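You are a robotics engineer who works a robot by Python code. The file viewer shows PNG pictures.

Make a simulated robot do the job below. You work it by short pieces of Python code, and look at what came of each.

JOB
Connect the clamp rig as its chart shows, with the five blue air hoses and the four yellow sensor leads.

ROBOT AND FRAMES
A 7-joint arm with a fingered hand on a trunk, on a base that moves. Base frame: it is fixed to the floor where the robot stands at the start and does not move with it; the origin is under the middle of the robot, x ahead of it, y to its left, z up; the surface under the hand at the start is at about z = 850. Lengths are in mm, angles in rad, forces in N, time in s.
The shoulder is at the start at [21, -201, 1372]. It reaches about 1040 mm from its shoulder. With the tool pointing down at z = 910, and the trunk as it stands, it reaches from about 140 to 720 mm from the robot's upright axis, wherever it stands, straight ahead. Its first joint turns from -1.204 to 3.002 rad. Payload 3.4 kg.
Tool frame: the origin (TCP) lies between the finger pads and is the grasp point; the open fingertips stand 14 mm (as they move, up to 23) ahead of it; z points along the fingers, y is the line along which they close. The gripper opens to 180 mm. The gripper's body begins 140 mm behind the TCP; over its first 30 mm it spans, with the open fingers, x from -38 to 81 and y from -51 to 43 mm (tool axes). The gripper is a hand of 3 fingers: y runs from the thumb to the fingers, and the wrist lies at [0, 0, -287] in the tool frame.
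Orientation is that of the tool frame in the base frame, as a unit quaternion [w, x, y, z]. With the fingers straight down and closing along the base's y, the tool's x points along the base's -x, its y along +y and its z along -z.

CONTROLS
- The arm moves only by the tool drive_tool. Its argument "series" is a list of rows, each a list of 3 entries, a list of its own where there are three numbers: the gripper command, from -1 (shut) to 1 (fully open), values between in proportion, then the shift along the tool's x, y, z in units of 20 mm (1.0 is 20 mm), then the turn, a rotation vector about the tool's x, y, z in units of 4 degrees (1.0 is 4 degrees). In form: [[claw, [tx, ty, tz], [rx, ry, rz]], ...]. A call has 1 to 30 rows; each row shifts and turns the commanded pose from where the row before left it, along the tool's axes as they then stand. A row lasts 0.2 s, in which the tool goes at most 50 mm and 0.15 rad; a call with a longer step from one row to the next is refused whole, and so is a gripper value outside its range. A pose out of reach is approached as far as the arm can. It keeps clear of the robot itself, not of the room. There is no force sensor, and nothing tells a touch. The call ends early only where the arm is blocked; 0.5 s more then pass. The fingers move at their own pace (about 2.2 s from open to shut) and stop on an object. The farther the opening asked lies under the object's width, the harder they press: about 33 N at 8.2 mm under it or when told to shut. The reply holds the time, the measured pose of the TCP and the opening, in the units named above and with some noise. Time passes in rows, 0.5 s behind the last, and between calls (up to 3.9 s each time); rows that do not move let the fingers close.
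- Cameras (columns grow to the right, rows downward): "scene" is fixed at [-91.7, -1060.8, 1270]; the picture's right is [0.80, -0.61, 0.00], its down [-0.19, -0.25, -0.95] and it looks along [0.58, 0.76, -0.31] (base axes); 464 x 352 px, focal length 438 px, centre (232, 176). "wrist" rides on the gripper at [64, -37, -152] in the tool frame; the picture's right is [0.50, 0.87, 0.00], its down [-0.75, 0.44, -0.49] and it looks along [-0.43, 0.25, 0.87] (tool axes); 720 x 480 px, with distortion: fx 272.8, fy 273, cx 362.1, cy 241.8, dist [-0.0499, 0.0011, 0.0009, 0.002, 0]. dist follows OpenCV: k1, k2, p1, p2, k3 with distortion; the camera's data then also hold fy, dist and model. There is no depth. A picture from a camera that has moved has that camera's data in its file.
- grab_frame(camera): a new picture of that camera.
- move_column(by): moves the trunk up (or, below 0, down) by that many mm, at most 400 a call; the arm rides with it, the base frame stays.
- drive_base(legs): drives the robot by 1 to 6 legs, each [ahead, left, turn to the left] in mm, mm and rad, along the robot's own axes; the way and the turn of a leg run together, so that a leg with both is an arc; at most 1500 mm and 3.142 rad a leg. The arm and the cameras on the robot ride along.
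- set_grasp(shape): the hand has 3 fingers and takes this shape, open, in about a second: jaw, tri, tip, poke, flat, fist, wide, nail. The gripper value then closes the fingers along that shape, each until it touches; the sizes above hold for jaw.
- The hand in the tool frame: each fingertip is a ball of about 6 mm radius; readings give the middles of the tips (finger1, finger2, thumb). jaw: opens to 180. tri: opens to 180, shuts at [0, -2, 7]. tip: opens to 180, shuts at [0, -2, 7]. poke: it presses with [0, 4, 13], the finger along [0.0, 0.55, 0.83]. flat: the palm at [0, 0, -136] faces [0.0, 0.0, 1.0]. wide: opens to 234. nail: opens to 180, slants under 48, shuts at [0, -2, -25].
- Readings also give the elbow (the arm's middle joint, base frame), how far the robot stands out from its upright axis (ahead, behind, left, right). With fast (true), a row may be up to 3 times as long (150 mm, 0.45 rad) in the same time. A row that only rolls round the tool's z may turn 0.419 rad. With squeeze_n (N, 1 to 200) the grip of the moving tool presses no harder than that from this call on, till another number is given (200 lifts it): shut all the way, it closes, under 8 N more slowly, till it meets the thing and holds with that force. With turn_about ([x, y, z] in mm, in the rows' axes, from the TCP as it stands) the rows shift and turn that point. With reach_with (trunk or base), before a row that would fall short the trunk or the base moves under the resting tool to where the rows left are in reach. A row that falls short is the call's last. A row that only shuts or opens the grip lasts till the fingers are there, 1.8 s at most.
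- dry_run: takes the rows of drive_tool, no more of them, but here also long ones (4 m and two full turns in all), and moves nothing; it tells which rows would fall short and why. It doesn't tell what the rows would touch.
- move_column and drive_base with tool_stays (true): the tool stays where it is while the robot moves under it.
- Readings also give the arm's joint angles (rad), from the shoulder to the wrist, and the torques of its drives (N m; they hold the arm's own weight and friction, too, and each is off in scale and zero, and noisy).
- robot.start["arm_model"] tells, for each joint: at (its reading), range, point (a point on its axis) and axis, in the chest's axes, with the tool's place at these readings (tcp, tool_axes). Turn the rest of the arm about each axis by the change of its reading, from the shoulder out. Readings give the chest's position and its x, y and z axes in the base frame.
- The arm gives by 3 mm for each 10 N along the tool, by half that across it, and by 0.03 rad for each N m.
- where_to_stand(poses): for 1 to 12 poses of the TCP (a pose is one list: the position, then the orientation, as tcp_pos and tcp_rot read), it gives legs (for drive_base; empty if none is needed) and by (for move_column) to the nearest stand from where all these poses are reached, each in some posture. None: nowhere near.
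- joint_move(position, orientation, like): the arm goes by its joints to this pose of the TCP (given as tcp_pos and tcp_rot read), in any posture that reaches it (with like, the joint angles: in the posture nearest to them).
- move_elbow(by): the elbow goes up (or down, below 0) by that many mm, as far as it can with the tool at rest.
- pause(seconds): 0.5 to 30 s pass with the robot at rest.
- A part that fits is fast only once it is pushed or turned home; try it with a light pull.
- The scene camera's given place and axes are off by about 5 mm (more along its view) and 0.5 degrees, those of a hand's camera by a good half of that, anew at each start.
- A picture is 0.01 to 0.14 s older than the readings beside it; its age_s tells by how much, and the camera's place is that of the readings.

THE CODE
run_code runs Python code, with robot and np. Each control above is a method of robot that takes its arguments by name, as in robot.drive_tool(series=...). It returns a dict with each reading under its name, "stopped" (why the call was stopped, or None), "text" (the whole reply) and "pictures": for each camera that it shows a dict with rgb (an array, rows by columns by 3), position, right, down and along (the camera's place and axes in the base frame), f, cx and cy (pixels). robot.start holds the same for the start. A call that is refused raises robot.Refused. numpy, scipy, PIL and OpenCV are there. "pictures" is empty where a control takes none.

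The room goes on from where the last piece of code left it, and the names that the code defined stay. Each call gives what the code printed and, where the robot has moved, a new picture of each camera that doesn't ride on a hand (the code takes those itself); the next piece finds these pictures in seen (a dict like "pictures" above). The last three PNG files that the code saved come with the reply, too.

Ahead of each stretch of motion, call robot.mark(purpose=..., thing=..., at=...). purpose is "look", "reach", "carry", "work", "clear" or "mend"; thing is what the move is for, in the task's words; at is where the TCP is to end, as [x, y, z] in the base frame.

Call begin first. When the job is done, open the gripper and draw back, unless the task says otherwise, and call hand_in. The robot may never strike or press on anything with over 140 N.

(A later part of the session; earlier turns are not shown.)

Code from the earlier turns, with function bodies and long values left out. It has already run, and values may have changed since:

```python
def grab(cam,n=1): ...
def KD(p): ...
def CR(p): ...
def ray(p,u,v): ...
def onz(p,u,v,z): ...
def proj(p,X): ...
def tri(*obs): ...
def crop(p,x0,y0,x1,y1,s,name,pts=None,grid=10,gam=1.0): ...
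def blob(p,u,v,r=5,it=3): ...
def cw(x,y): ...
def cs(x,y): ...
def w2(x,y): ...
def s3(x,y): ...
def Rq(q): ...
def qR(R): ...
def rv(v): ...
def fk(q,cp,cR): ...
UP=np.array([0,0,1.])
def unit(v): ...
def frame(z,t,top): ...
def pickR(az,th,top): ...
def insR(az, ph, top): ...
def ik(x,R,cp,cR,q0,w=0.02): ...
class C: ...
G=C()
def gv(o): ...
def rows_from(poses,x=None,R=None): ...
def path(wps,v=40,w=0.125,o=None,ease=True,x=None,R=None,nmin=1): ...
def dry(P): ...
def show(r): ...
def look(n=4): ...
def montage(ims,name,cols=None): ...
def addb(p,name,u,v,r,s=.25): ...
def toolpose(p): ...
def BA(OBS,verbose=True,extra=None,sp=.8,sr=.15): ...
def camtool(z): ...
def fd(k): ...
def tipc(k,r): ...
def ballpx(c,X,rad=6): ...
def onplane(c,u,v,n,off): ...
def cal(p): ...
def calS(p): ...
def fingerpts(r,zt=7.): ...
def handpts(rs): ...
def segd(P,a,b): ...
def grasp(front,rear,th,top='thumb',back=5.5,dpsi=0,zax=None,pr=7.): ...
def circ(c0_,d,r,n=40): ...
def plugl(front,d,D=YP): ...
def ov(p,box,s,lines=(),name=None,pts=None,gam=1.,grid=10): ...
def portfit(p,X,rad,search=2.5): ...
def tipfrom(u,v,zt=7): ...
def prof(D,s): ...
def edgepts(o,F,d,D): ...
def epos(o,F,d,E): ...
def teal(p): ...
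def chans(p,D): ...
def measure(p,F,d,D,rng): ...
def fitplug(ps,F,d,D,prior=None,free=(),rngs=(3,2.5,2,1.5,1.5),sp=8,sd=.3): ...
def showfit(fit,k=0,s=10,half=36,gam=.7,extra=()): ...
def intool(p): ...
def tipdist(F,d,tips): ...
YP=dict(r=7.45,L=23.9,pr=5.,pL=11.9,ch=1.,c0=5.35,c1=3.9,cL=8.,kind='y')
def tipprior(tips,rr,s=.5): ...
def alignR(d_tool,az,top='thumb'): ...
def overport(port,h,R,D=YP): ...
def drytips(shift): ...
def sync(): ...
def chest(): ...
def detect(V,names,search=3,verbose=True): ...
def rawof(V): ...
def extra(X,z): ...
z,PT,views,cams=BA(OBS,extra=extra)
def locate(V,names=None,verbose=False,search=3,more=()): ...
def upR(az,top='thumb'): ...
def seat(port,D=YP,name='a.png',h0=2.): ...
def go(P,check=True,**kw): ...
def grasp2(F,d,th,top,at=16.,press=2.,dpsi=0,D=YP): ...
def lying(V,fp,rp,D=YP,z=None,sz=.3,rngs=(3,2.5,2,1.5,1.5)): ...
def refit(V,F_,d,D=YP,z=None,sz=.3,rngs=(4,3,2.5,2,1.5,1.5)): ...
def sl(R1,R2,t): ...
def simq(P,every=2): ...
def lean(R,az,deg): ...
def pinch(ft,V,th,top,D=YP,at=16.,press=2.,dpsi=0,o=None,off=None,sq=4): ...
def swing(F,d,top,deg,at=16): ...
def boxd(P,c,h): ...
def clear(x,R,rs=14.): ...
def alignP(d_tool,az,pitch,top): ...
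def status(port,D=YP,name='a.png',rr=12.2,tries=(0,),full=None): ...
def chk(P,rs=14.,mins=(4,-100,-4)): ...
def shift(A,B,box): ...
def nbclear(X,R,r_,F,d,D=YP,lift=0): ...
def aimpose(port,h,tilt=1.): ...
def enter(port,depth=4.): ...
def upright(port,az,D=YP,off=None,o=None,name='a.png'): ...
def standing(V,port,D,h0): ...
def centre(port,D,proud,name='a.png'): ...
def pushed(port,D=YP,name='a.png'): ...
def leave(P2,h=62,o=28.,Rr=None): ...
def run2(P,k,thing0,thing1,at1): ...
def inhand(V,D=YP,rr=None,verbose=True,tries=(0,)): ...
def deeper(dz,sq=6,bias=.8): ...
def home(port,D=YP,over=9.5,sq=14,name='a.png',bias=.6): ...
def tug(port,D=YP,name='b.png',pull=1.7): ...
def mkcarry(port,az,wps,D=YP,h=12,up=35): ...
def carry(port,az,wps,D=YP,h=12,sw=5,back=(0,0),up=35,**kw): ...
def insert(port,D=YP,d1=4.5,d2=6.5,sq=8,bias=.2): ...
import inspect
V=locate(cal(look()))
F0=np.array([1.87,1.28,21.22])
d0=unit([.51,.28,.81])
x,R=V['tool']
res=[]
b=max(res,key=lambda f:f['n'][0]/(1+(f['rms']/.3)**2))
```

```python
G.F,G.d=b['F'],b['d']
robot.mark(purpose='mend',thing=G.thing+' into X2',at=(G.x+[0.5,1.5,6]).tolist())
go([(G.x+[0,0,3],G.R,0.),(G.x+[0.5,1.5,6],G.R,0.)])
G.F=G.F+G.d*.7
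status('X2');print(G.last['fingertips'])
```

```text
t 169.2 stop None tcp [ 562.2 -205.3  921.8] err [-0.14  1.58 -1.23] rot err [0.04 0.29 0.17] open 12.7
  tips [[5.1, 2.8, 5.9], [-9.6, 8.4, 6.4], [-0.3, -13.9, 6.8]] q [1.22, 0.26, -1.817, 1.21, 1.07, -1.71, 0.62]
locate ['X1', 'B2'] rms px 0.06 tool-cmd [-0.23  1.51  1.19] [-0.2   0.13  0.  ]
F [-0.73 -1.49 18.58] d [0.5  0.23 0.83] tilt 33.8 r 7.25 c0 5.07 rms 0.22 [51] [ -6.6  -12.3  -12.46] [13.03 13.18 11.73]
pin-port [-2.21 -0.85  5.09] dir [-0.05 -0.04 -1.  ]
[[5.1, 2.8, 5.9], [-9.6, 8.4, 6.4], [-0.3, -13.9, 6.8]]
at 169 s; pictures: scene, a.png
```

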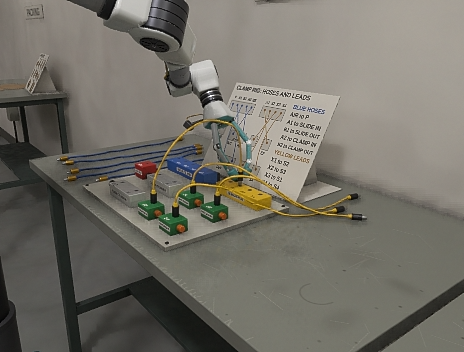

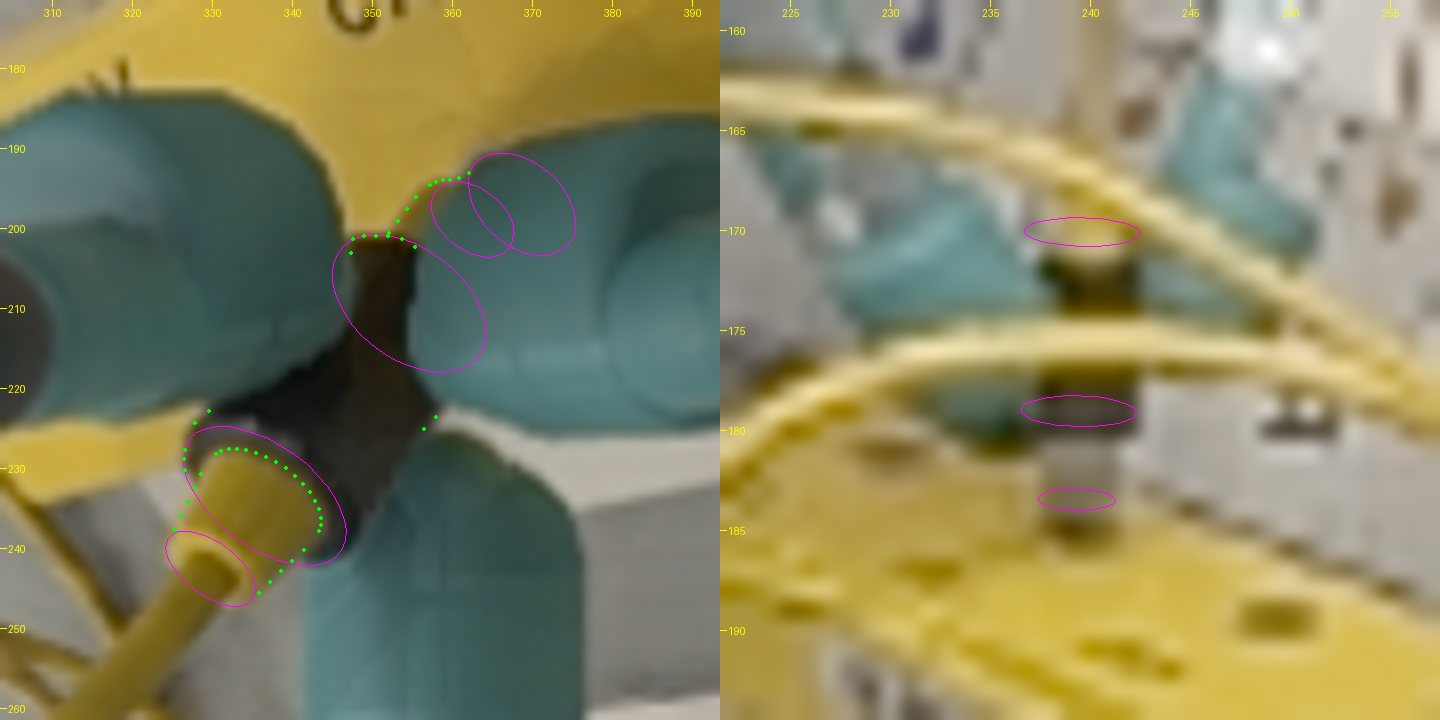

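```python
V=locate(cal(look(8)),verbose=True);x,R=V['tool']
print('ray',unit(x+R@G.F-V['position']))
for w in (1.0,3.):
  for free in ((),('c0',),('r','c0')):
    ft=fitplug([intool(V)],G.F,G.d,YP,free=free,prior=lambda F,d:np.tile((tipdist(F,d,V['tips'])[1]-np.array([12.75,11.85,11.85]))/w,3))
    pin=x+R@(ft['F']+ft['d']*YP['pL'])
    print(w,free,ft['F'],ft['d'],ft['n'],round(ft['rms'],2),'r',round(ft['D']['r'],2),round(ft['D']['c0'],2),'pin',pin-PT['X2'],R@ft['d'],tipdist(ft['F'],ft['d'],V['tips'])[:2],ft['sd'][:3])
S=calS(grab('scene',24))
L=[circ(PT[k],UP,5.4) for k in('X1','X2','X3','X4')]+plugl(x+R@ft['F'],R@ft['d'],YP)
u=proj(S,PT['X2'])[0];ov(S,(u[0]-22,u[1]-20,u[0]+28,u[1]+16),26,L,gam=.8,grid=5).save('a.png')
crop(V,0,0,720,480,2,'b.png',grid=50)
```

```text
X4 [306.49 217.72] r 4.07 rms 0.60 n 22 [-1.28 -4.12  0.  ] False
X1 [414.45 180.95] r 5.50 rms 0.10 n 48 [-0.14 -0.47  0.  ] True
B2 [666.42 100.71] r 4.52 rms 0.07 n 48 [-0.54 -0.26  0.  ] True
locate ['X1', 'B2'] rms px 0.06 tool-cmd [-0.22  1.51  1.18] [-0.2   0.13  0.  ]
ray [ 0.29 -0.73 -0.62]
1.0 () [-0.96 -1.44 19.  ] [0.51 0.23 0.83] [50] 0.21 r 7.45 5.35 pin [-2.13 -1.17  4.84] [-0.05 -0.03 -1.  ] (array([ -6.76, -12.58, -12.63]), array([13.44, 13.11, 12.04])) [0.26 0.15 0.67]
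1.0 ('c0',) [-0.95 -1.49 18.91] [0.5  0.23 0.84] [51] 0.19 r 7.45 5.06 pin [-2.12 -1.29  4.93] [-0.04 -0.04 -1.  ] (array([ -6.86, -12.49, -12.65]), array([13.32, 13.16, 11.88])) [0.26 0.15 0.65]
1.0 ('r', 'c0') [-0.78 -1.52 18.62] [0.5  0.23 0.83] [52] 0.21 r 7.26 5.04 pin [-2.2  -0.99  5.08] [-0.04 -0.04 -1.  ] (array([ -6.67, -12.3 , -12.49]), array([13.06, 13.2 , 11.71])) [0.27 0.15 0.63]
3.0 () [-1.59 -1.15 20.8 ] [0.52 0.23 0.82] [51] 0.16 r 7.45 5.35 pin [-1.71 -2.45  3.62] [-0.06 -0.02 -1.  ] (array([ -7.83, -13.82, -13.75]), array([14.87, 13.11, 13.08])) [0.39 0.2  1.07]
3.0 ('c0',) [-1.43 -1.3  20.18] [0.51 0.23 0.83] [51] 0.14 r 7.45 5.1 pin [-1.82 -2.22  4.08] [-0.05 -0.03 -1.  ] (array([ -7.62, -13.37, -13.44]), array([14.33, 13.12, 12.58])) [0.43 0.23 1.18]
3.0 ('r', 'c0') [-1.   -1.45 19.15] [0.5  0.23 0.83] [51] 0.17 r 7.3 5.05 pin [-2.07 -1.41  4.74] [-0.05 -0.04 -1.  ] (array([ -7.  , -12.66, -12.82]), array([13.48, 13.16, 11.98])) [0.59 0.28 1.55]
at 169 s; pictures: a.png, b.png
```

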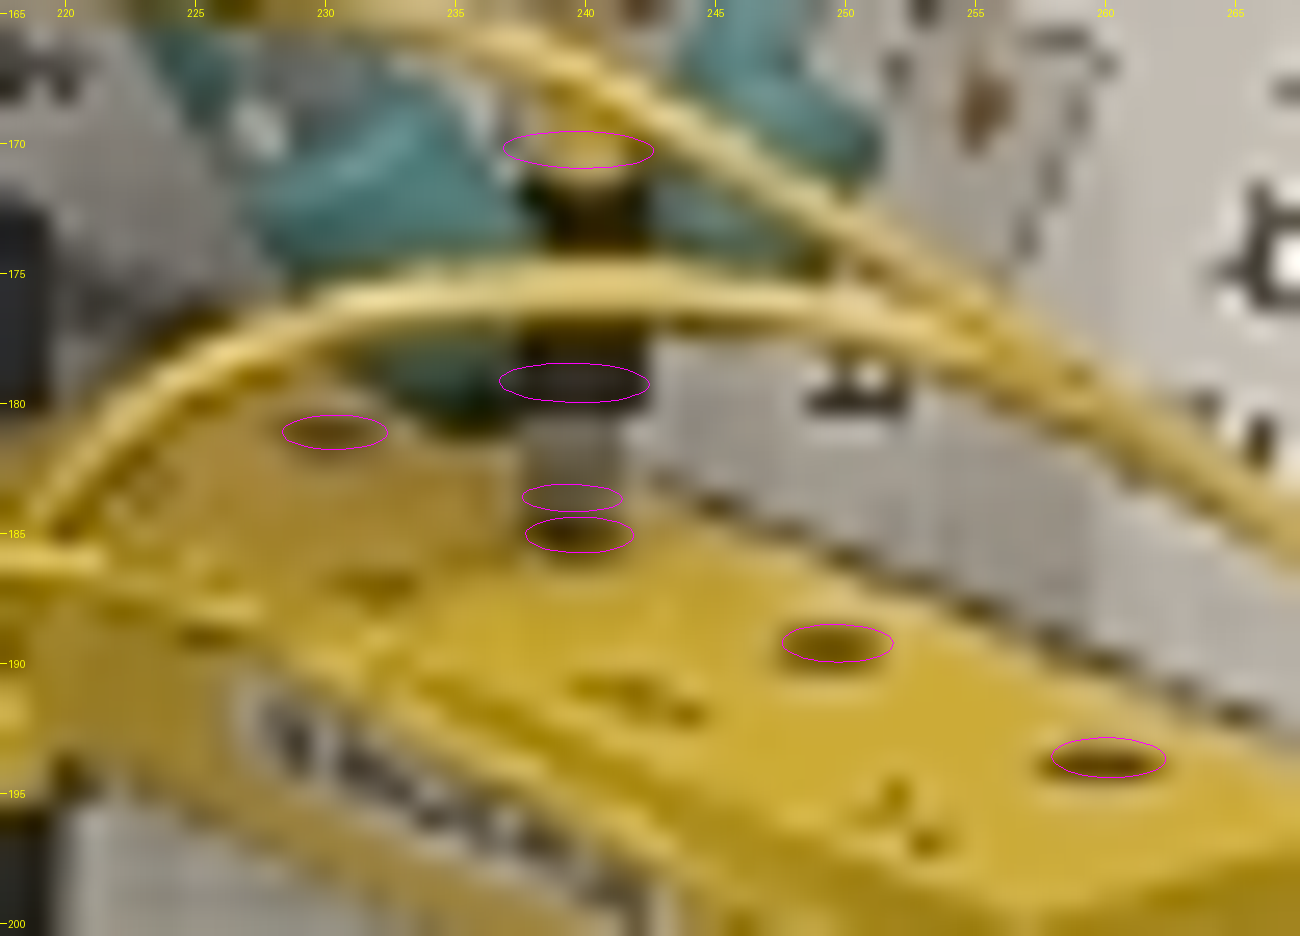

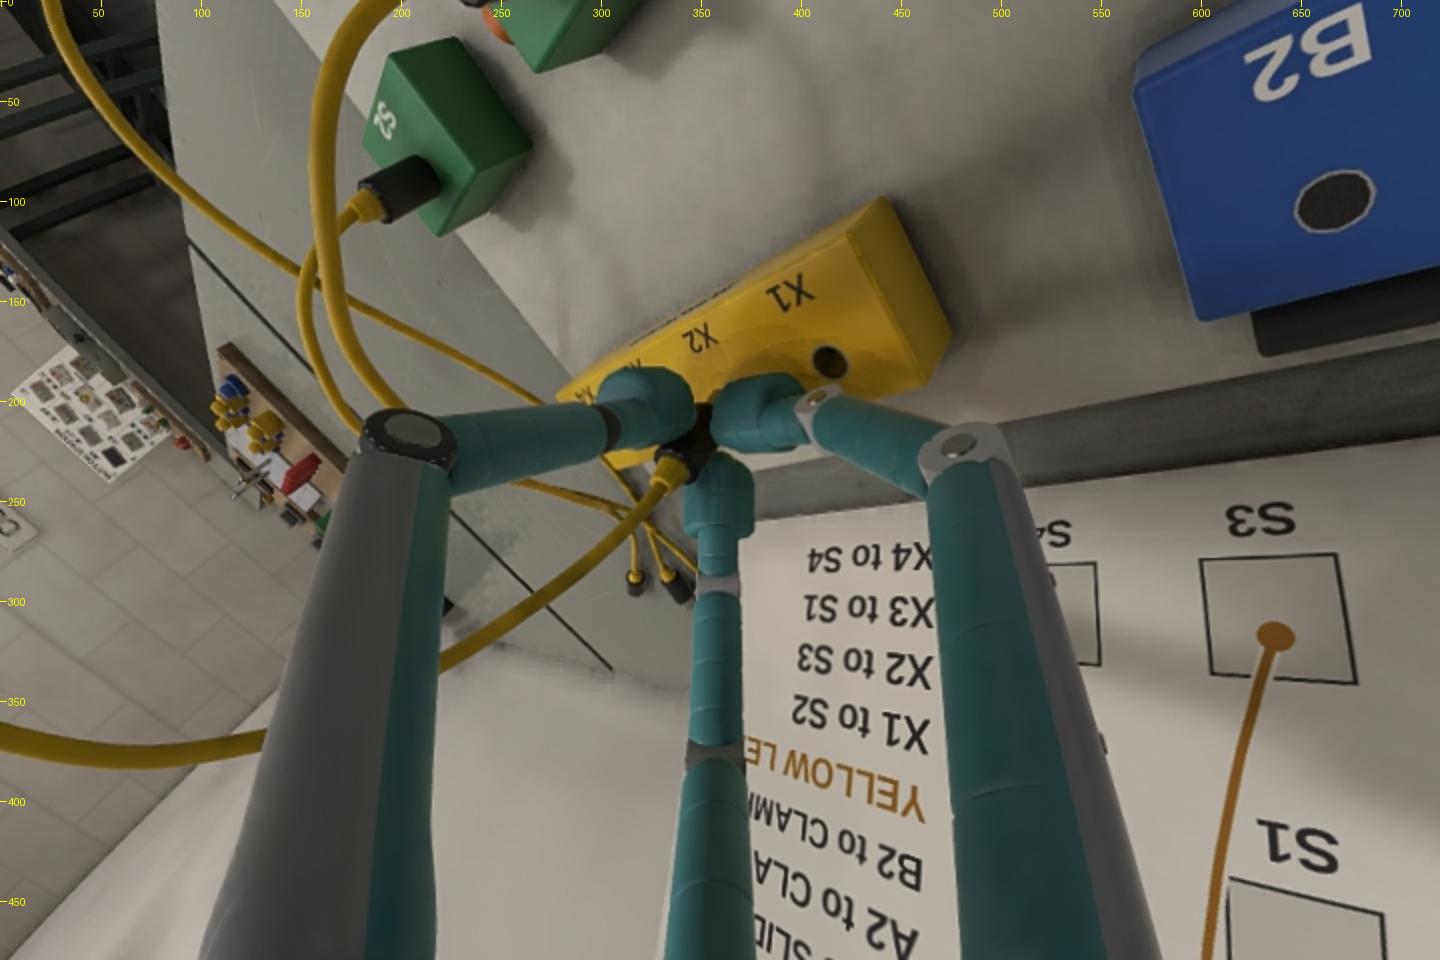

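```python
def s2tool(S,V):
    x,R=V['tool'];q={k:v for k,v in S.items() if k!='_c'};q['position']=(np.array(S['position'])-x)@R
    for k in('right','down','along'):q[k]=np.array(S[k])@R
    return q
YP['c0']=5.1
for w in (2.,5.):
    ft=fitplug([intool(V),s2tool(S,V)],ft['F'],ft['d'],YP,rngs=(2,1.5,1.5),prior=lambda F,d:np.tile((tipdist(F,d,V['tips'])[1]-np.array([13.2,11.85,11.85]))/w,3))
    pin=x+R@(ft['F']+ft['d']*YP['pL'])
    print(w,ft['F'],ft['d'],ft['n'],round(ft['rms'],2),'pin',pin-PT['X2'],R@ft['d'],tipdist(ft['F'],ft['d'],V['tips'])[:2],ft['sd'][:3])
montage([showfit(ft,0,s=8,half=45),showfit(ft,1,s=24,half=15)],'a.png')
```

```text
2.0 [-1.2  -1.16 20.3 ] [0.52 0.23 0.82] [52, 88] 0.4 pin [-1.85 -1.85  3.83] [-0.05 -0.02 -1.  ] (array([ -7.6 , -13.57, -13.57]), array([14.32, 13.08, 12.7 ])) [0.17 0.1  0.2 ]
5.0 [-1.23 -1.17 20.34] [0.52 0.23 0.82] [52, 89] 0.39 pin [-1.84 -1.9   3.81] [-0.05 -0.02 -1.  ] (array([ -7.62, -13.59, -13.58]), array([14.36, 13.09, 12.72])) [0.17 0.1  0.2 ]
at 169 s; pictures: a.png
```

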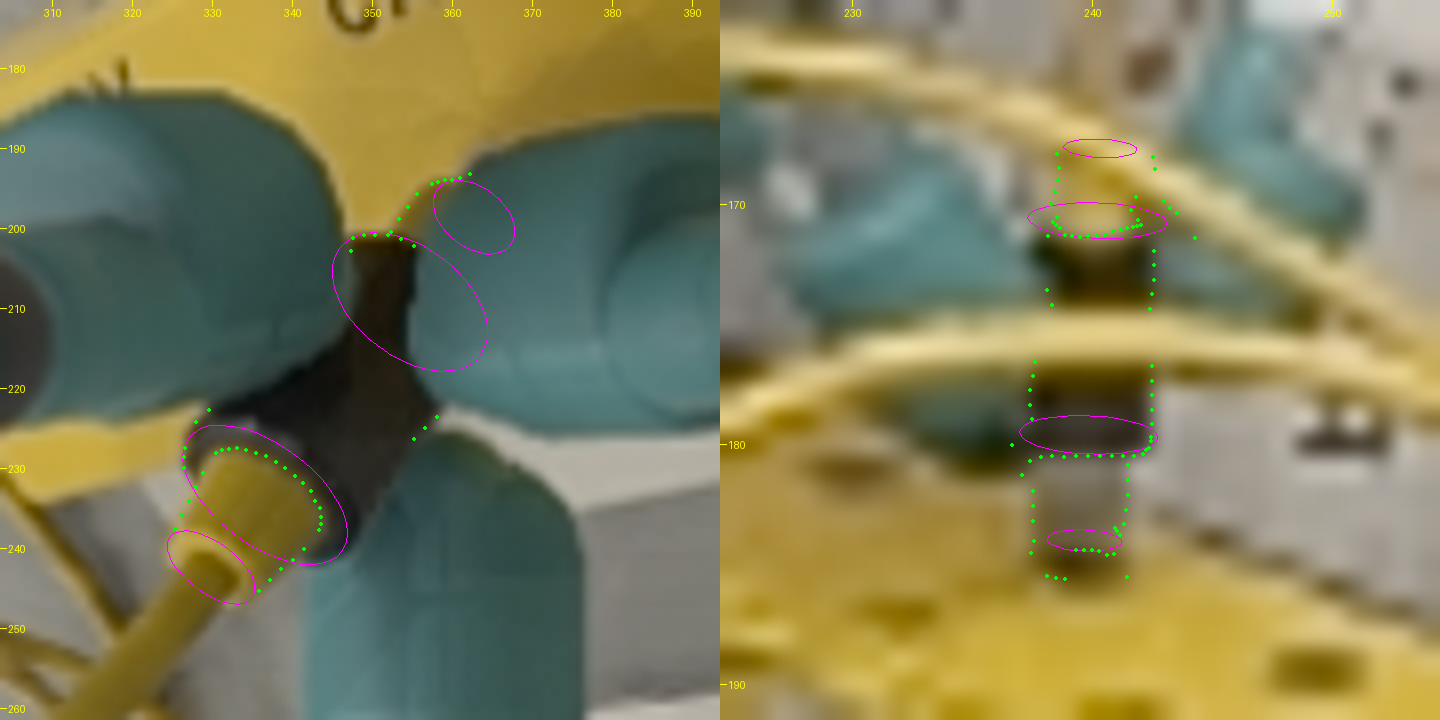

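```python
def inhand(V,D=YP,rr=None,verbose=True,tries=(0,),S=None,backs=(0,)):
    best=None;rs=np.array([D['r']+(6. if k==G.top else 4.8) for k in('f1','f2','thumb')])
    pr=lambda w:(lambda F,d:np.tile((tipdist(F,d,V['tips'])[1]-rs)/w,3))
    for a in tries:
      for bk in backs:
        F,d=swing(G.F,G.d,G.top,a) if a else (G.F,G.d)
        ft=fitplug([intool(V)],F-d*bk,d,D,prior=pr(1.5),rngs=(4,3,2.5,2,1.5));sc=ft['n'][0]/(1+(ft['rms']/.3)**2)
        if best is None or sc>best[0]:best=(sc,ft)
    ft=best[1];x,R=V['tool'];ft['pin1']=x+R@(ft['F']+ft['d']*D['pL'])
    if S is not None:
        f2=fitplug([intool(V),s2tool(S,V)],ft['F'],ft['d'],D,rngs=(1.5,1.5,1.25),prior=pr(2.));f2['pin1']=ft['pin1'];ft=f2
    if verbose:print('F',ft['F'],'d',ft['d'],'tilt',np.degrees(np.arccos(ft['d'][2])).round(1),'rms',round(ft['rms'],2),ft['n'],*tipdist(ft['F'],ft['d'],V['tips'])[:2])
    return ft
def status(port,D=YP,name='a.png',rr=12.2,tries=(0,),full=None,backs=(0,),scene=True):
    V=locate(cal(look()));S=calS(grab('scene',16));ft=inhand(V,D,rr,tries=tries,S=S if scene else None,backs=backs);x,R=V['tool'];pin=x+R@(ft['F']+ft['d']*D['pL']);print('pin-port',pin-PT[port],'(wrist only',ft['pin1']-PT[port],') dir',R@ft['d'])
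    ims=[showfit(ft,s=8,half=45,extra=[(circ(PT[port],UP,D['pr']+.4)-x)@R])]
    u=proj(S,PT[port])[0];ims.append(ov(S,(u[0]-18,u[1]-26,u[0]+18,u[1]+10),20,plugl(x+R@ft['F'],R@ft['d'],D)+[circ(PT[port],UP,D['pr']+.4)],gam=.6,grid=5))
    montage(ims,name);G.V,G.ft,G.pin,G.S=V,ft,pin,S;G.F,G.d=ft['F'],ft['d']
    if full:crop(V,0,0,720,480,2,full,grid=50)
    return V,ft,pin
G.V,G.ft=V,ft;G.pin=pin+[0,.2,.2];G.F,G.d=ft['F'],ft['d']
X,R_=aimpose('X2',0)
robot.mark(purpose='work',thing=G.thing+' into X2',at=(X-UP*12).tolist())
go([(X+UP*3,R_,0.),(X+UP*2,R_,0.),(X-UP*1,R_,0.),(X-UP*4.5,R_,0.)])
status('X2',backs=(0,3));
```

```text
t 170.5 stop None tcp [ 562.9 -205.3  914.9] err [0.17 0.31 0.12] rot err [-0.04 -0.05  0.13] open 13.1
  tips [[5.1, 2.8, 5.9], [-10.4, 6.9, 6.8], [-0.3, -13.9, 6.8]] q [1.206, 0.29, -1.815, 1.26, 1.025, -1.679, 0.675]
locate ['X1', 'B2'] rms px 0.06 tool-cmd [-0.    1.05  1.19] [ 0.    0.02 -0.  ]
F [-1.81 -1.77 17.58] d [0.55 0.25 0.8 ] tilt 37.1 rms 0.26 [48, 83] [ -4.37 -11.11 -10.84] [13.63 11.9  12.17]
pin-port [ 0.04  0.84 -2.02] (wrist only [ 0.3  -0.44 -2.81] ) dir [ 0.01  0.04 -1.  ]
at 171 s; pictures: scene, a.png
```

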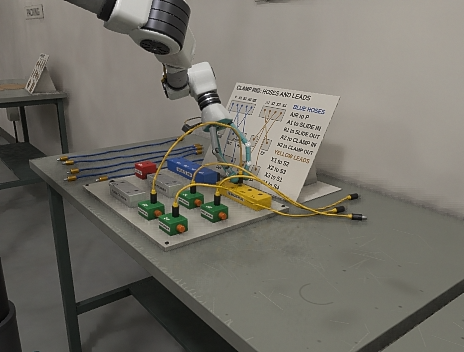

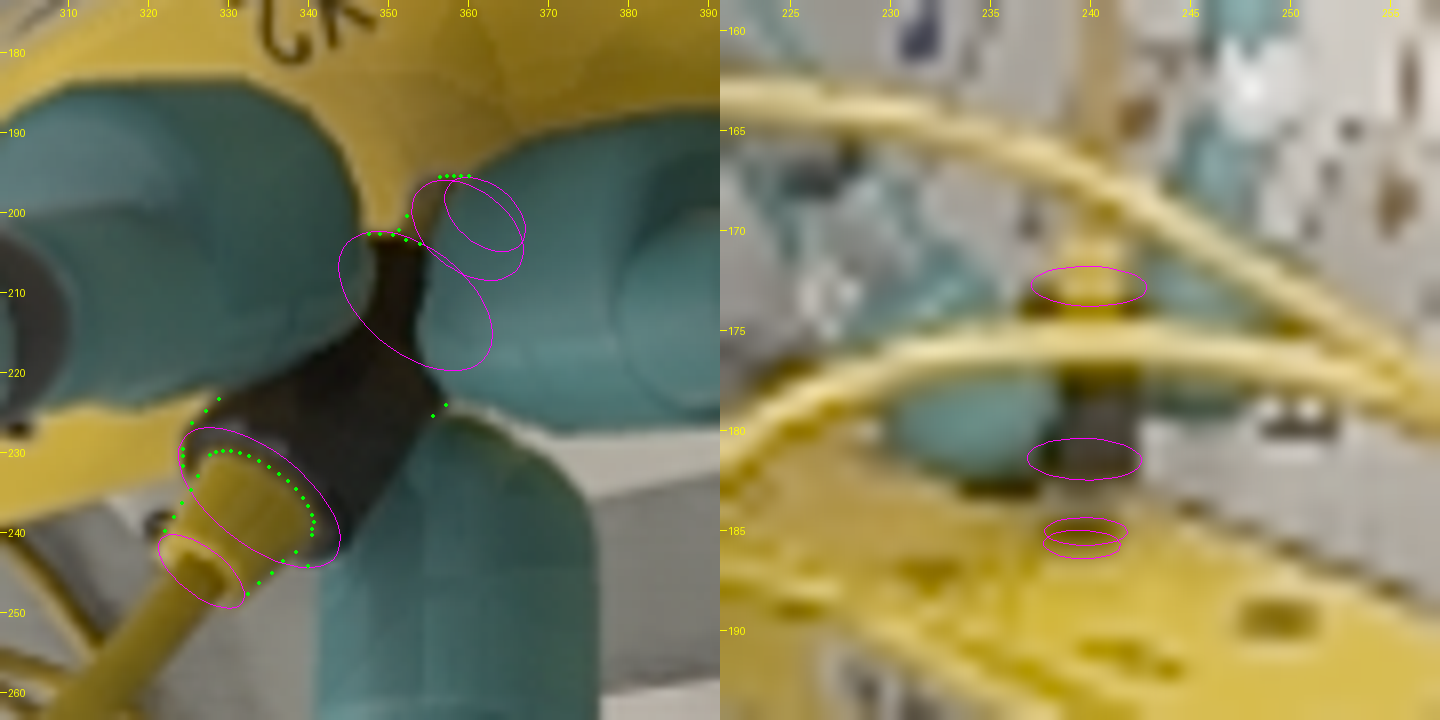

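```python
deeper(6.,sq=8,bias=.2);status('X2',backs=(0,2));
```

```text
t 172.2 stop None tcp [ 563.5 -204.2  909.6] err [0.55 0.34 0.82] rot err [0.02 0.04 0.1 ] open 13.0
  tips [[1.9, 0.2, 3.9], [-6.1, 5.3, 4.4], [-0.5, -10.2, 5.3]] q [1.197, 0.281, -1.819, 1.244, 1.021, -1.669, 0.674]
locate ['B2'] rms px 0.02 tool-cmd [0.06 1.38 0.76] [-0.01  0.08  0.08]
F [-1.17  0.6  22.93] d [0.51 0.09 0.85] tilt 31.4 rms 0.37 [5, 76] [-14.72 -17.93 -15.7 ] [12.46  8.28 13.48]
pin-port [  0.7   -0.87 -13.62] (wrist only [  0.7    2.61 -12.08] ) dir [-0.12 -0.07 -0.99]
at 172 s; pictures: scene, a.png
```

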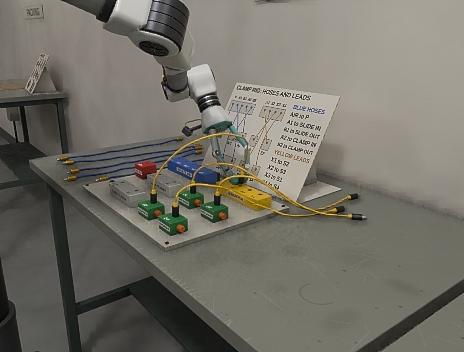

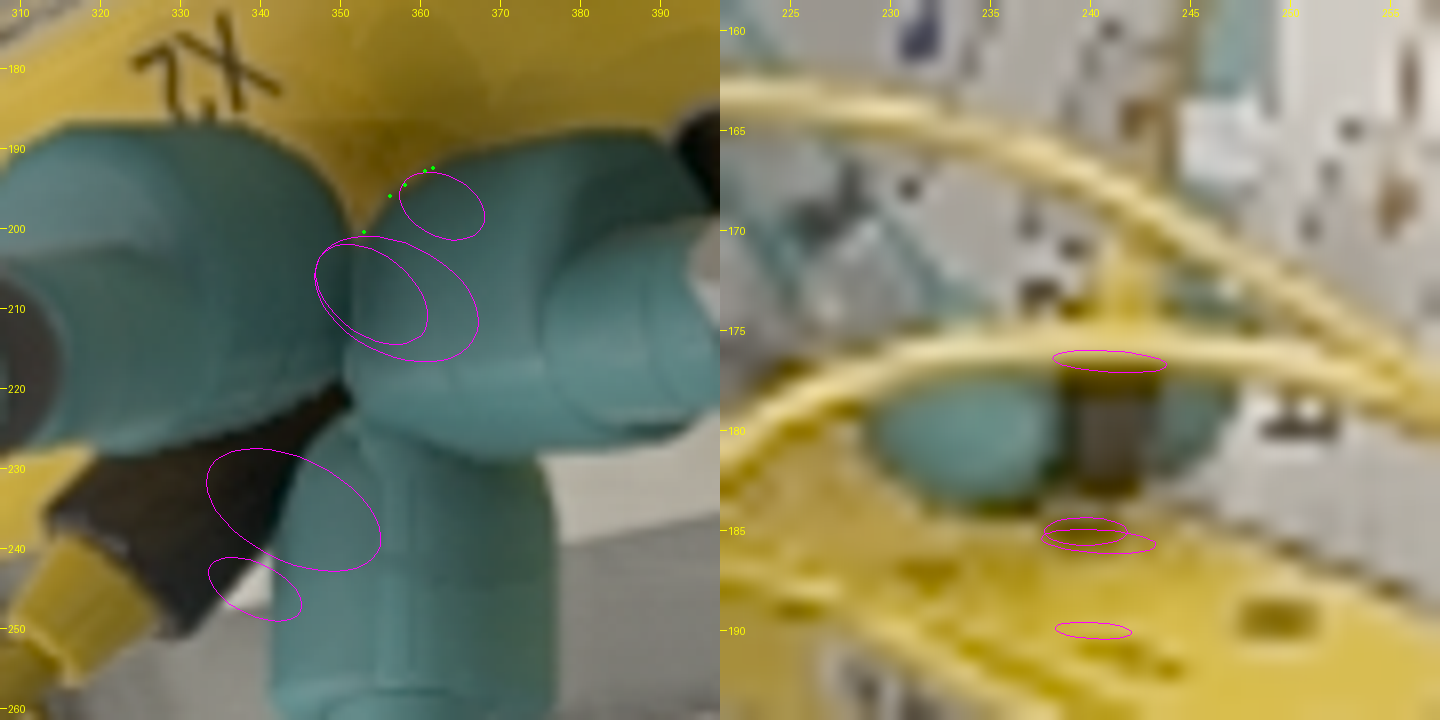

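```python
V=locate(cal(look(8)));S=calS(grab('scene',24));x,R=V['tool'];p=PT['X2']
best=[]
for tx in (0,.1):
  for ty in (-.05,-.15):
    for h in (7,9):
        d=-unit([tx,ty,1]);F=p-d*h
        ft=fitplug([V],F,d,YP,rngs=(4,3,2.5,2,1.5),prior=lambda F,d:((F+d*(F[2]-p[2]+1.5)/-d[2])-p)[:2]/.4)
        print(tx,ty,h,ft['F']-p,ft['d'],ft['n'],round(ft['rms'],2));best.append(ft)
b=max(best,key=lambda f:f['n'][0]/(1+(f['rms']/.3)**2))
ft=fitplug([V,S],b['F'],b['d'],YP,rngs=(1.5,1.5),prior=lambda F,d:((F+d*(F[2]-p[2]+1.5)/-d[2])-p)[:2]/.8)
print(ft['F']-p,ft['d'],ft['n'],ft['rms'],tipdist((ft['F']-x)@R,ft['d']@R,V['tips']))
print('tips base-port',V['tips']@R.T+x-p)
montage([showfit(ft,0,s=8,half=45),showfit(ft,1,s=24,half=15)],'a.png')
```

```text
locate ['B2'] rms px 0.02 tool-cmd [0.06 1.38 0.76] [-0.01  0.08  0.08]
0 -0.05 7 [-0.1  -1.43  8.98] [ 0.03  0.14 -0.99] [18] 0.15
0 -0.05 9 [ 0.53 -2.83  8.7 ] [-0.02  0.28 -0.96] [42] 0.18
0 -0.15 7 [ 0.57 -2.89  8.67] [-0.02  0.29 -0.96] [42] 0.18
0 -0.15 9 [ 0.57 -2.9   8.66] [-0.02  0.29 -0.96] [42] 0.18
0.1 -0.05 7 [-0.35 -0.77  7.1 ] [ 0.02  0.09 -1.  ] [6] 0.1
0.1 -0.05 9 [ 2.49 -3.2   5.85] [-0.28  0.4  -0.87] [11] 0.37
0.1 -0.15 7 [ 1.9  -3.59  6.01] [-0.22  0.43 -0.88] [13] 0.27
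0.1 -0.15 9 [ 1.81 -3.7   6.11] [-0.2   0.43 -0.88] [13] 0.19
[ 0.26 -1.36  9.74] [ 0.    0.28 -0.96] [42, 70] 0.2962808860305037 (array([ 1.47, -2.21, -2.67]), array([14.46, 13.54, 12.4 ]), array([[  8.25,   3.99, -11.18],
       [  2.84,  10.27,  -8.35],
       [  8.76,  -5.08,  -7.16]]))
tips base-port [[ 0.2  12.95 12.31]
 [ 8.22  8.55 14.89]
 [-8.18  6.66 14.8 ]]
at 172 s; pictures: a.png
```

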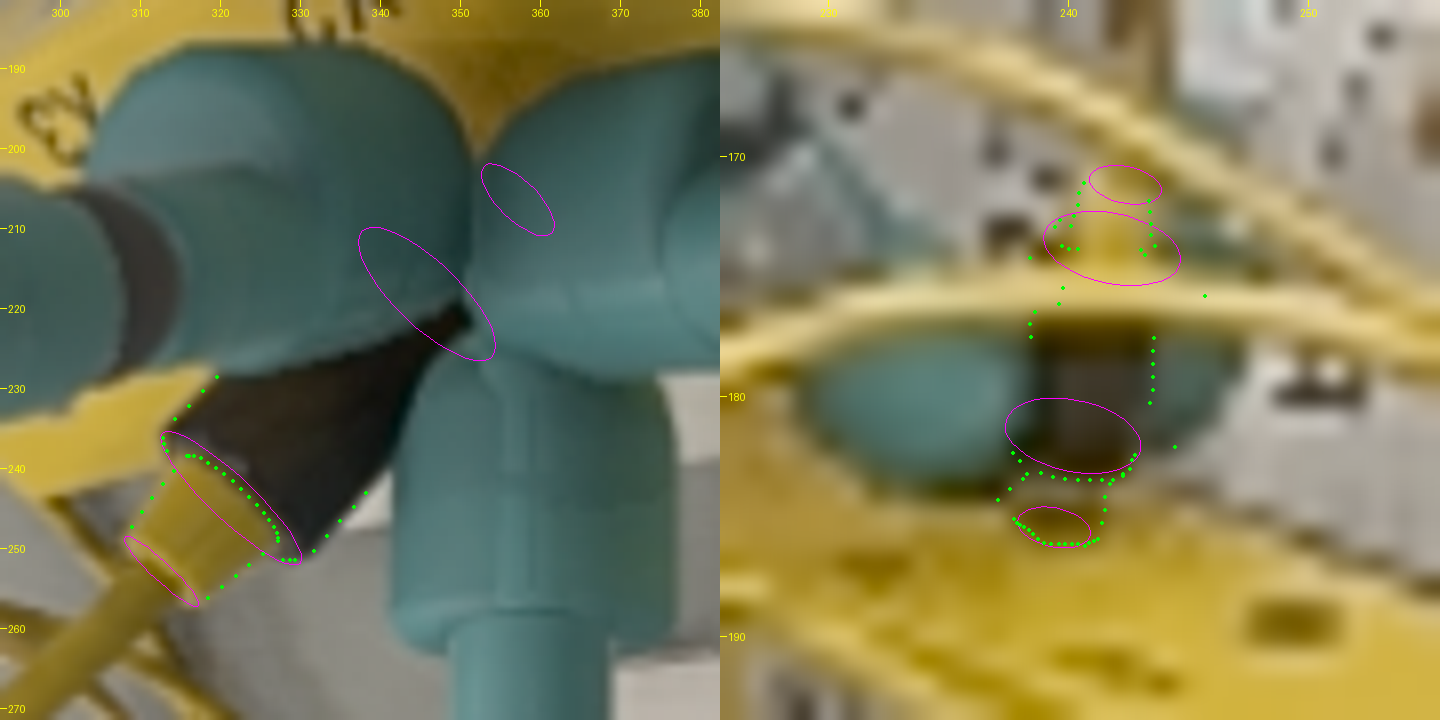

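```python
Fp=(ft['F']+b['F'])/2;dp=ft['d'];pp=Fp-dp*17
off=np.array([0,1.2,.8]);Ru=upR(88,'f1');Xu=pp+UP*7-off+[0,1.5,0];o=28.
robot.mark(purpose='mend',thing=G.thing+' at X2',at=Xu.tolist())
P=[(G.x+UP*.5,G.R,o),(G.x+[0,-3,3],G.R,o)];P+=path([(Xu,Ru)],v=10,w=.135,o=o,x=P[-1][0])
if chk(P,19):
    go(P,squeeze_n=4)
    V=locate(cal(look(6)));S=calS(grab('scene',16));x,R=V['tool']
    crop(V,290,150,440,290,7,'a.png',grid=10)
    u=proj(S,p)[0];ov(S,(u[0]-18,u[1]-26,u[0]+18,u[1]+10),20,plugl(Fp,dp,YP),gam=.6,grid=5).save('b.png')
```

```text
rows 8 min clearance chart/rig/table [ 73.83 -10.62  35.88] [0 0 0]
every row is in reach
t 174.9 stop None tcp [ 563.3 -222.9  924.4] err [ 0.66  0.47 -0.32] rot err [-0.2   0.12  0.15] open 27.6
  tips [[17.9, 11.5, 8.5], [-17.3, 11.2, 6.8], [0.4, -20.9, 7.9]] q [1.185, 0.665, -1.56, 1.489, 1.278, -1.328, 0.37]
locate ['X4', 'X3', 'B2', 'A2'] rms px 0.03 tool-cmd [0.08 0.8  0.28] [-0.08  0.2  -0.07]
at 175 s; pictures: scene, a.png, b.png
```

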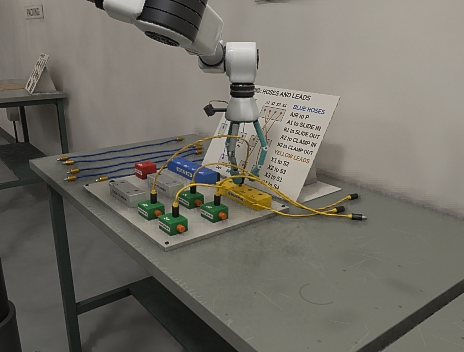

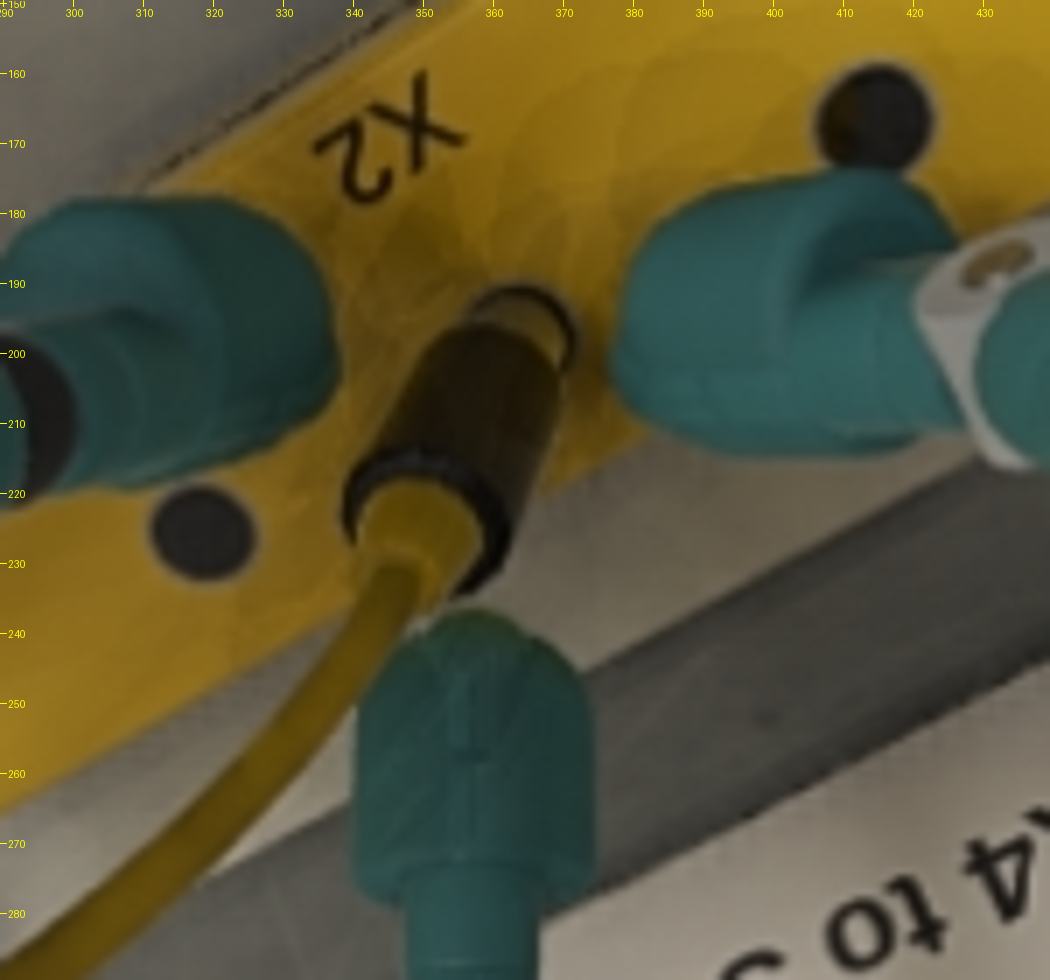

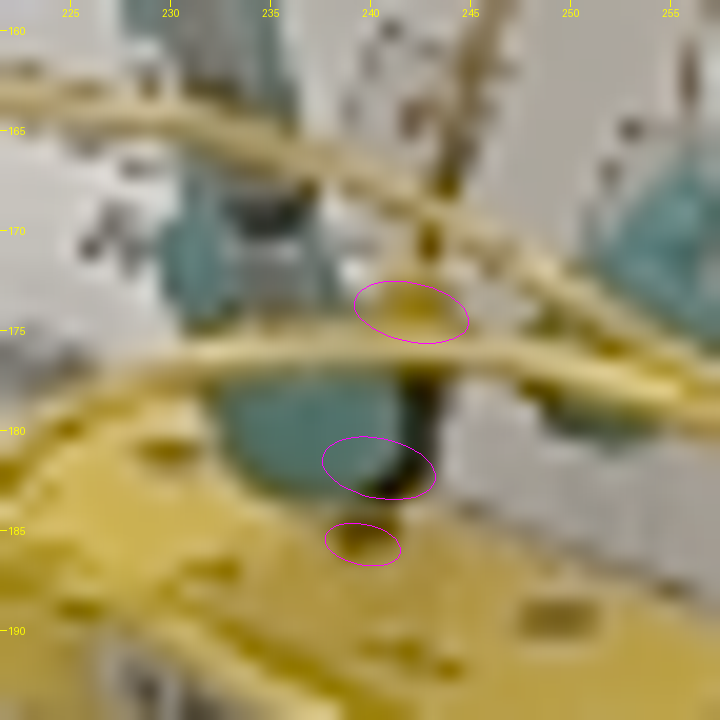

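```python
def leaning(V,port,F,d,D=YP,w=.5):
    p=PT[port]
    ft=fitplug([V],F,d,D,rngs=(4,3,2.5,2,1.5),prior=lambda F,d:((F+d*(F[2]-p[2]+1.)/-d[2])-p)[:2]/w)
    print('front-port',ft['F']-p,'d',ft['d'],ft['n'],round(ft['rms'],2),ft['sd'],'pinch pt - tips',ft['F']-ft['d']*17-(V['tool'][0]+V['tool'][1]@[0,0,7]));return ft
c=[leaning(V,'X2',p+np.array(a)*9,-np.array(a)) for a in (unit([0,-.28,1]),unit([.2,-.1,1]),unit([.15,-.2,1]))]
ft=max(c,key=lambda f:f['n'][0]/(1+(f['rms']/.3)**2));showfit(ft,s=10,half=40).save('a.png')
```

```text
front-port [ 0.16 -3.43  7.78] d [-0.02  0.32 -0.95] [97] 0.35 [0.25 0.17 0.77 0.01 0.01] pinch pt - tips [ 0.12 -3.06 -1.11]
front-port [-1.12 -0.56  7.73] d [ 0.12  0.04 -0.99] [30] 0.44 [0.55 0.36 1.92 0.02 0.02] pinch pt - tips [-3.63  4.46 -0.43]
front-port [ 0.17 -3.44  7.77] d [-0.03  0.32 -0.95] [97] 0.35 [0.25 0.18 0.77 0.01 0.01] pinch pt - tips [ 0.15 -3.09 -1.12]
at 175 s; pictures: a.png
```

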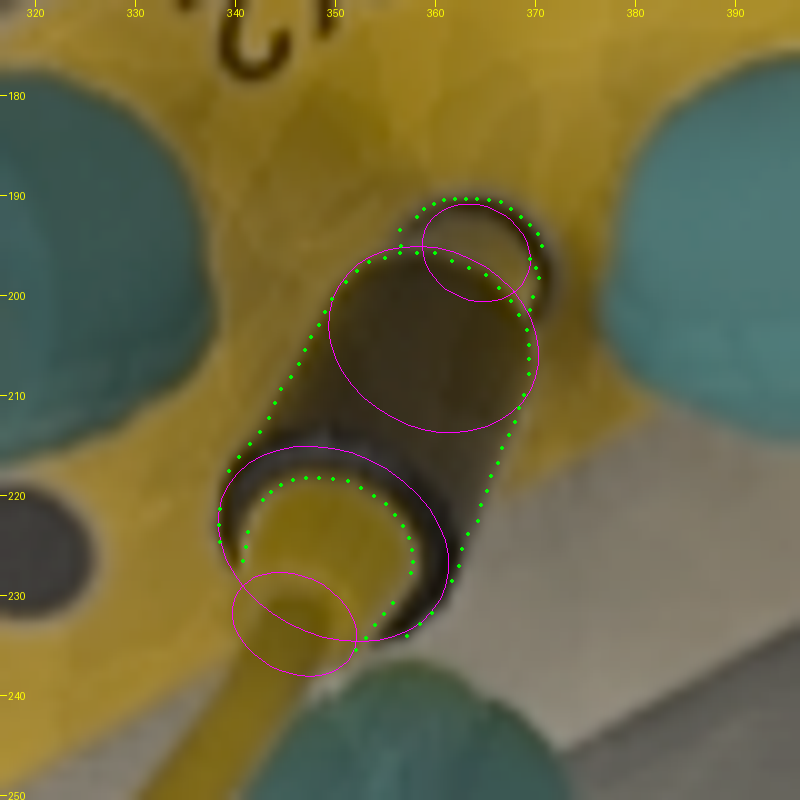

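```python
x,R=V['tool'];off=x-G.x;tc=x+R@[0,0,7]
X1=G.x+[0,-2,-.5];X2_=G.x+np.r_[(p-tc)[:2],-.5]
robot.mark(purpose='work',thing=G.thing+' into X2',at=(X2_-UP*15).tolist())
go([(X1,G.R,G.o),(X1,G.R,0.),(X1+(X2_-X1)*.3,G.R,0.),(X1+(X2_-X1)*.7,G.R,0.),(X2_,G.R,0.)],squeeze_n=4)
centre('X2',YP,8.5);
```

```text
t 176.7 stop None tcp [ 563.1 -219.4  924.5] err [ 0.91 -1.76  0.28] rot err [-0.14  0.22 -0.01] open 11.5
  tips [[11.2, 5.7, 8.1], [-12.8, 6.9, 7.0], [-0.9, -11.0, 7.0]] q [1.185, 0.658, -1.559, 1.491, 1.276, -1.332, 0.377]
locate ['X4', 'X1', 'B2', 'A2'] rms px 0.07 tool-cmd [ 0.51 -0.89  1.68] [-0.1   0.23 -0.15]
front-port [-0.02 -0.79 10.63] [-0.08  0.06 -1.  ] [0.32 0.19 0.95 0.01 0.01] 0.36 [66] tcp-port [ 0.46 -1.68 32.92]
at 177 s; pictures: scene, a.png
```

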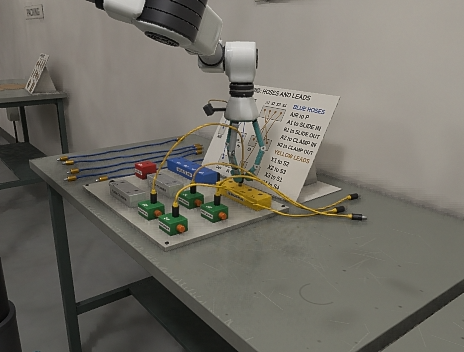

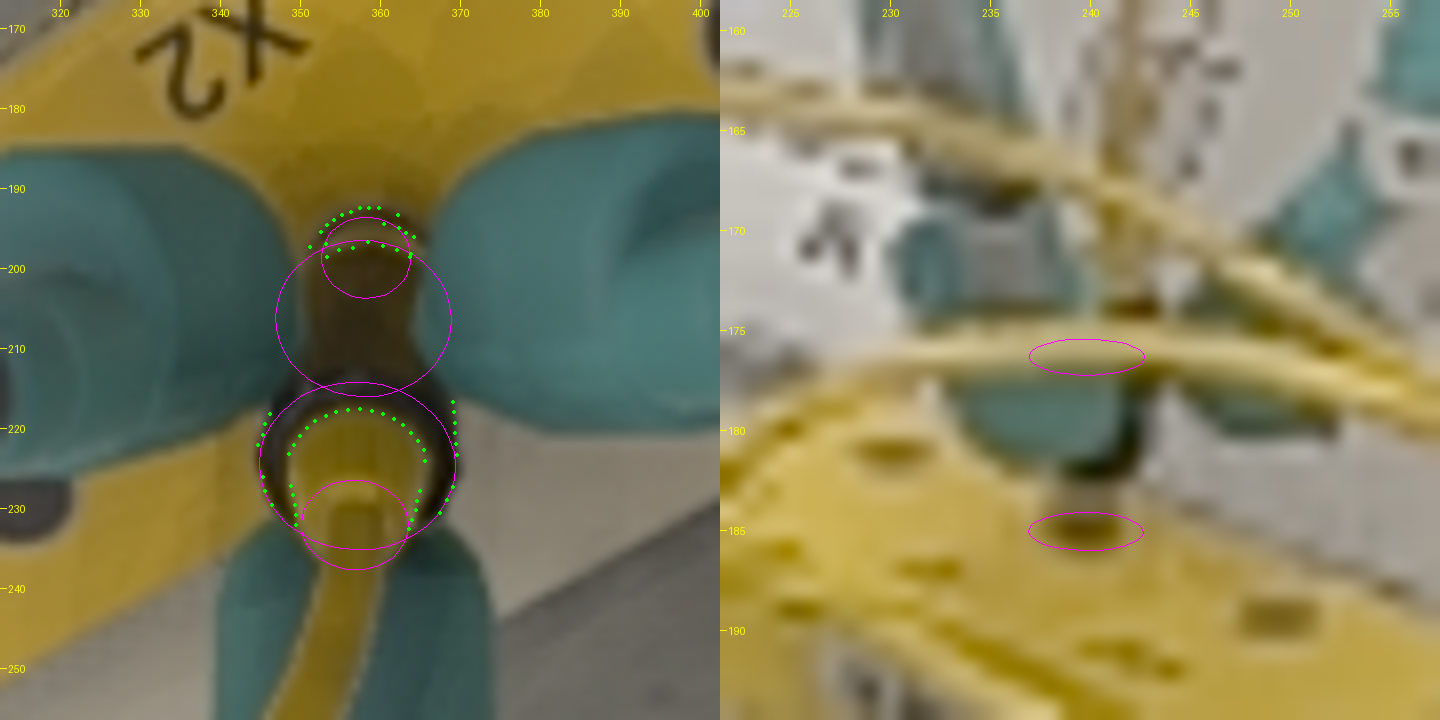

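```python
x,R=G.V['tool'];G.off=np.array([.2,.3,.8]);G.h1=(x-p)[2]-.8;G.proud=9.5
X1=G.x+[-1.2,1.6,0];R1=rv(np.cross(R[:,2],-UP))@G.R;n=G.proud+9.3
go([(X1-UP*.5,R1,0.)]+[(X1-UP*n*t,R1,0.) for t in(.12,.3,.5,.7,.88,1)],squeeze_n=14)
pushed('X2');
```

```text
t 178.5 stop None tcp [ 562.7 -216.2  914.8] err [ 1.71 -0.16  9.38] rot err [-0.22 -0.63 -0.01] open 14.6
  tips [[8.8, 4.5, 6.1], [-11.7, 4.2, 7.2], [0.4, -10.3, 5.8]] q [1.164, 0.649, -1.56, 1.477, 1.25, -1.306, 0.382]
locate ['X4', 'X3', 'X1', 'B2', 'A2'] rms px 0.06 tool-cmd [ 1.09  0.58 10.93] [-0.15 -0.56 -0.19]
tcp-port [-0.16  1.4  23.36] hand sank 8.8 (was proud 9.5), force about 34 N | fit [0.21 0.3  5.43] [-0.04 -0.03 -1.  ]
at 178 s; pictures: scene, a.png
```

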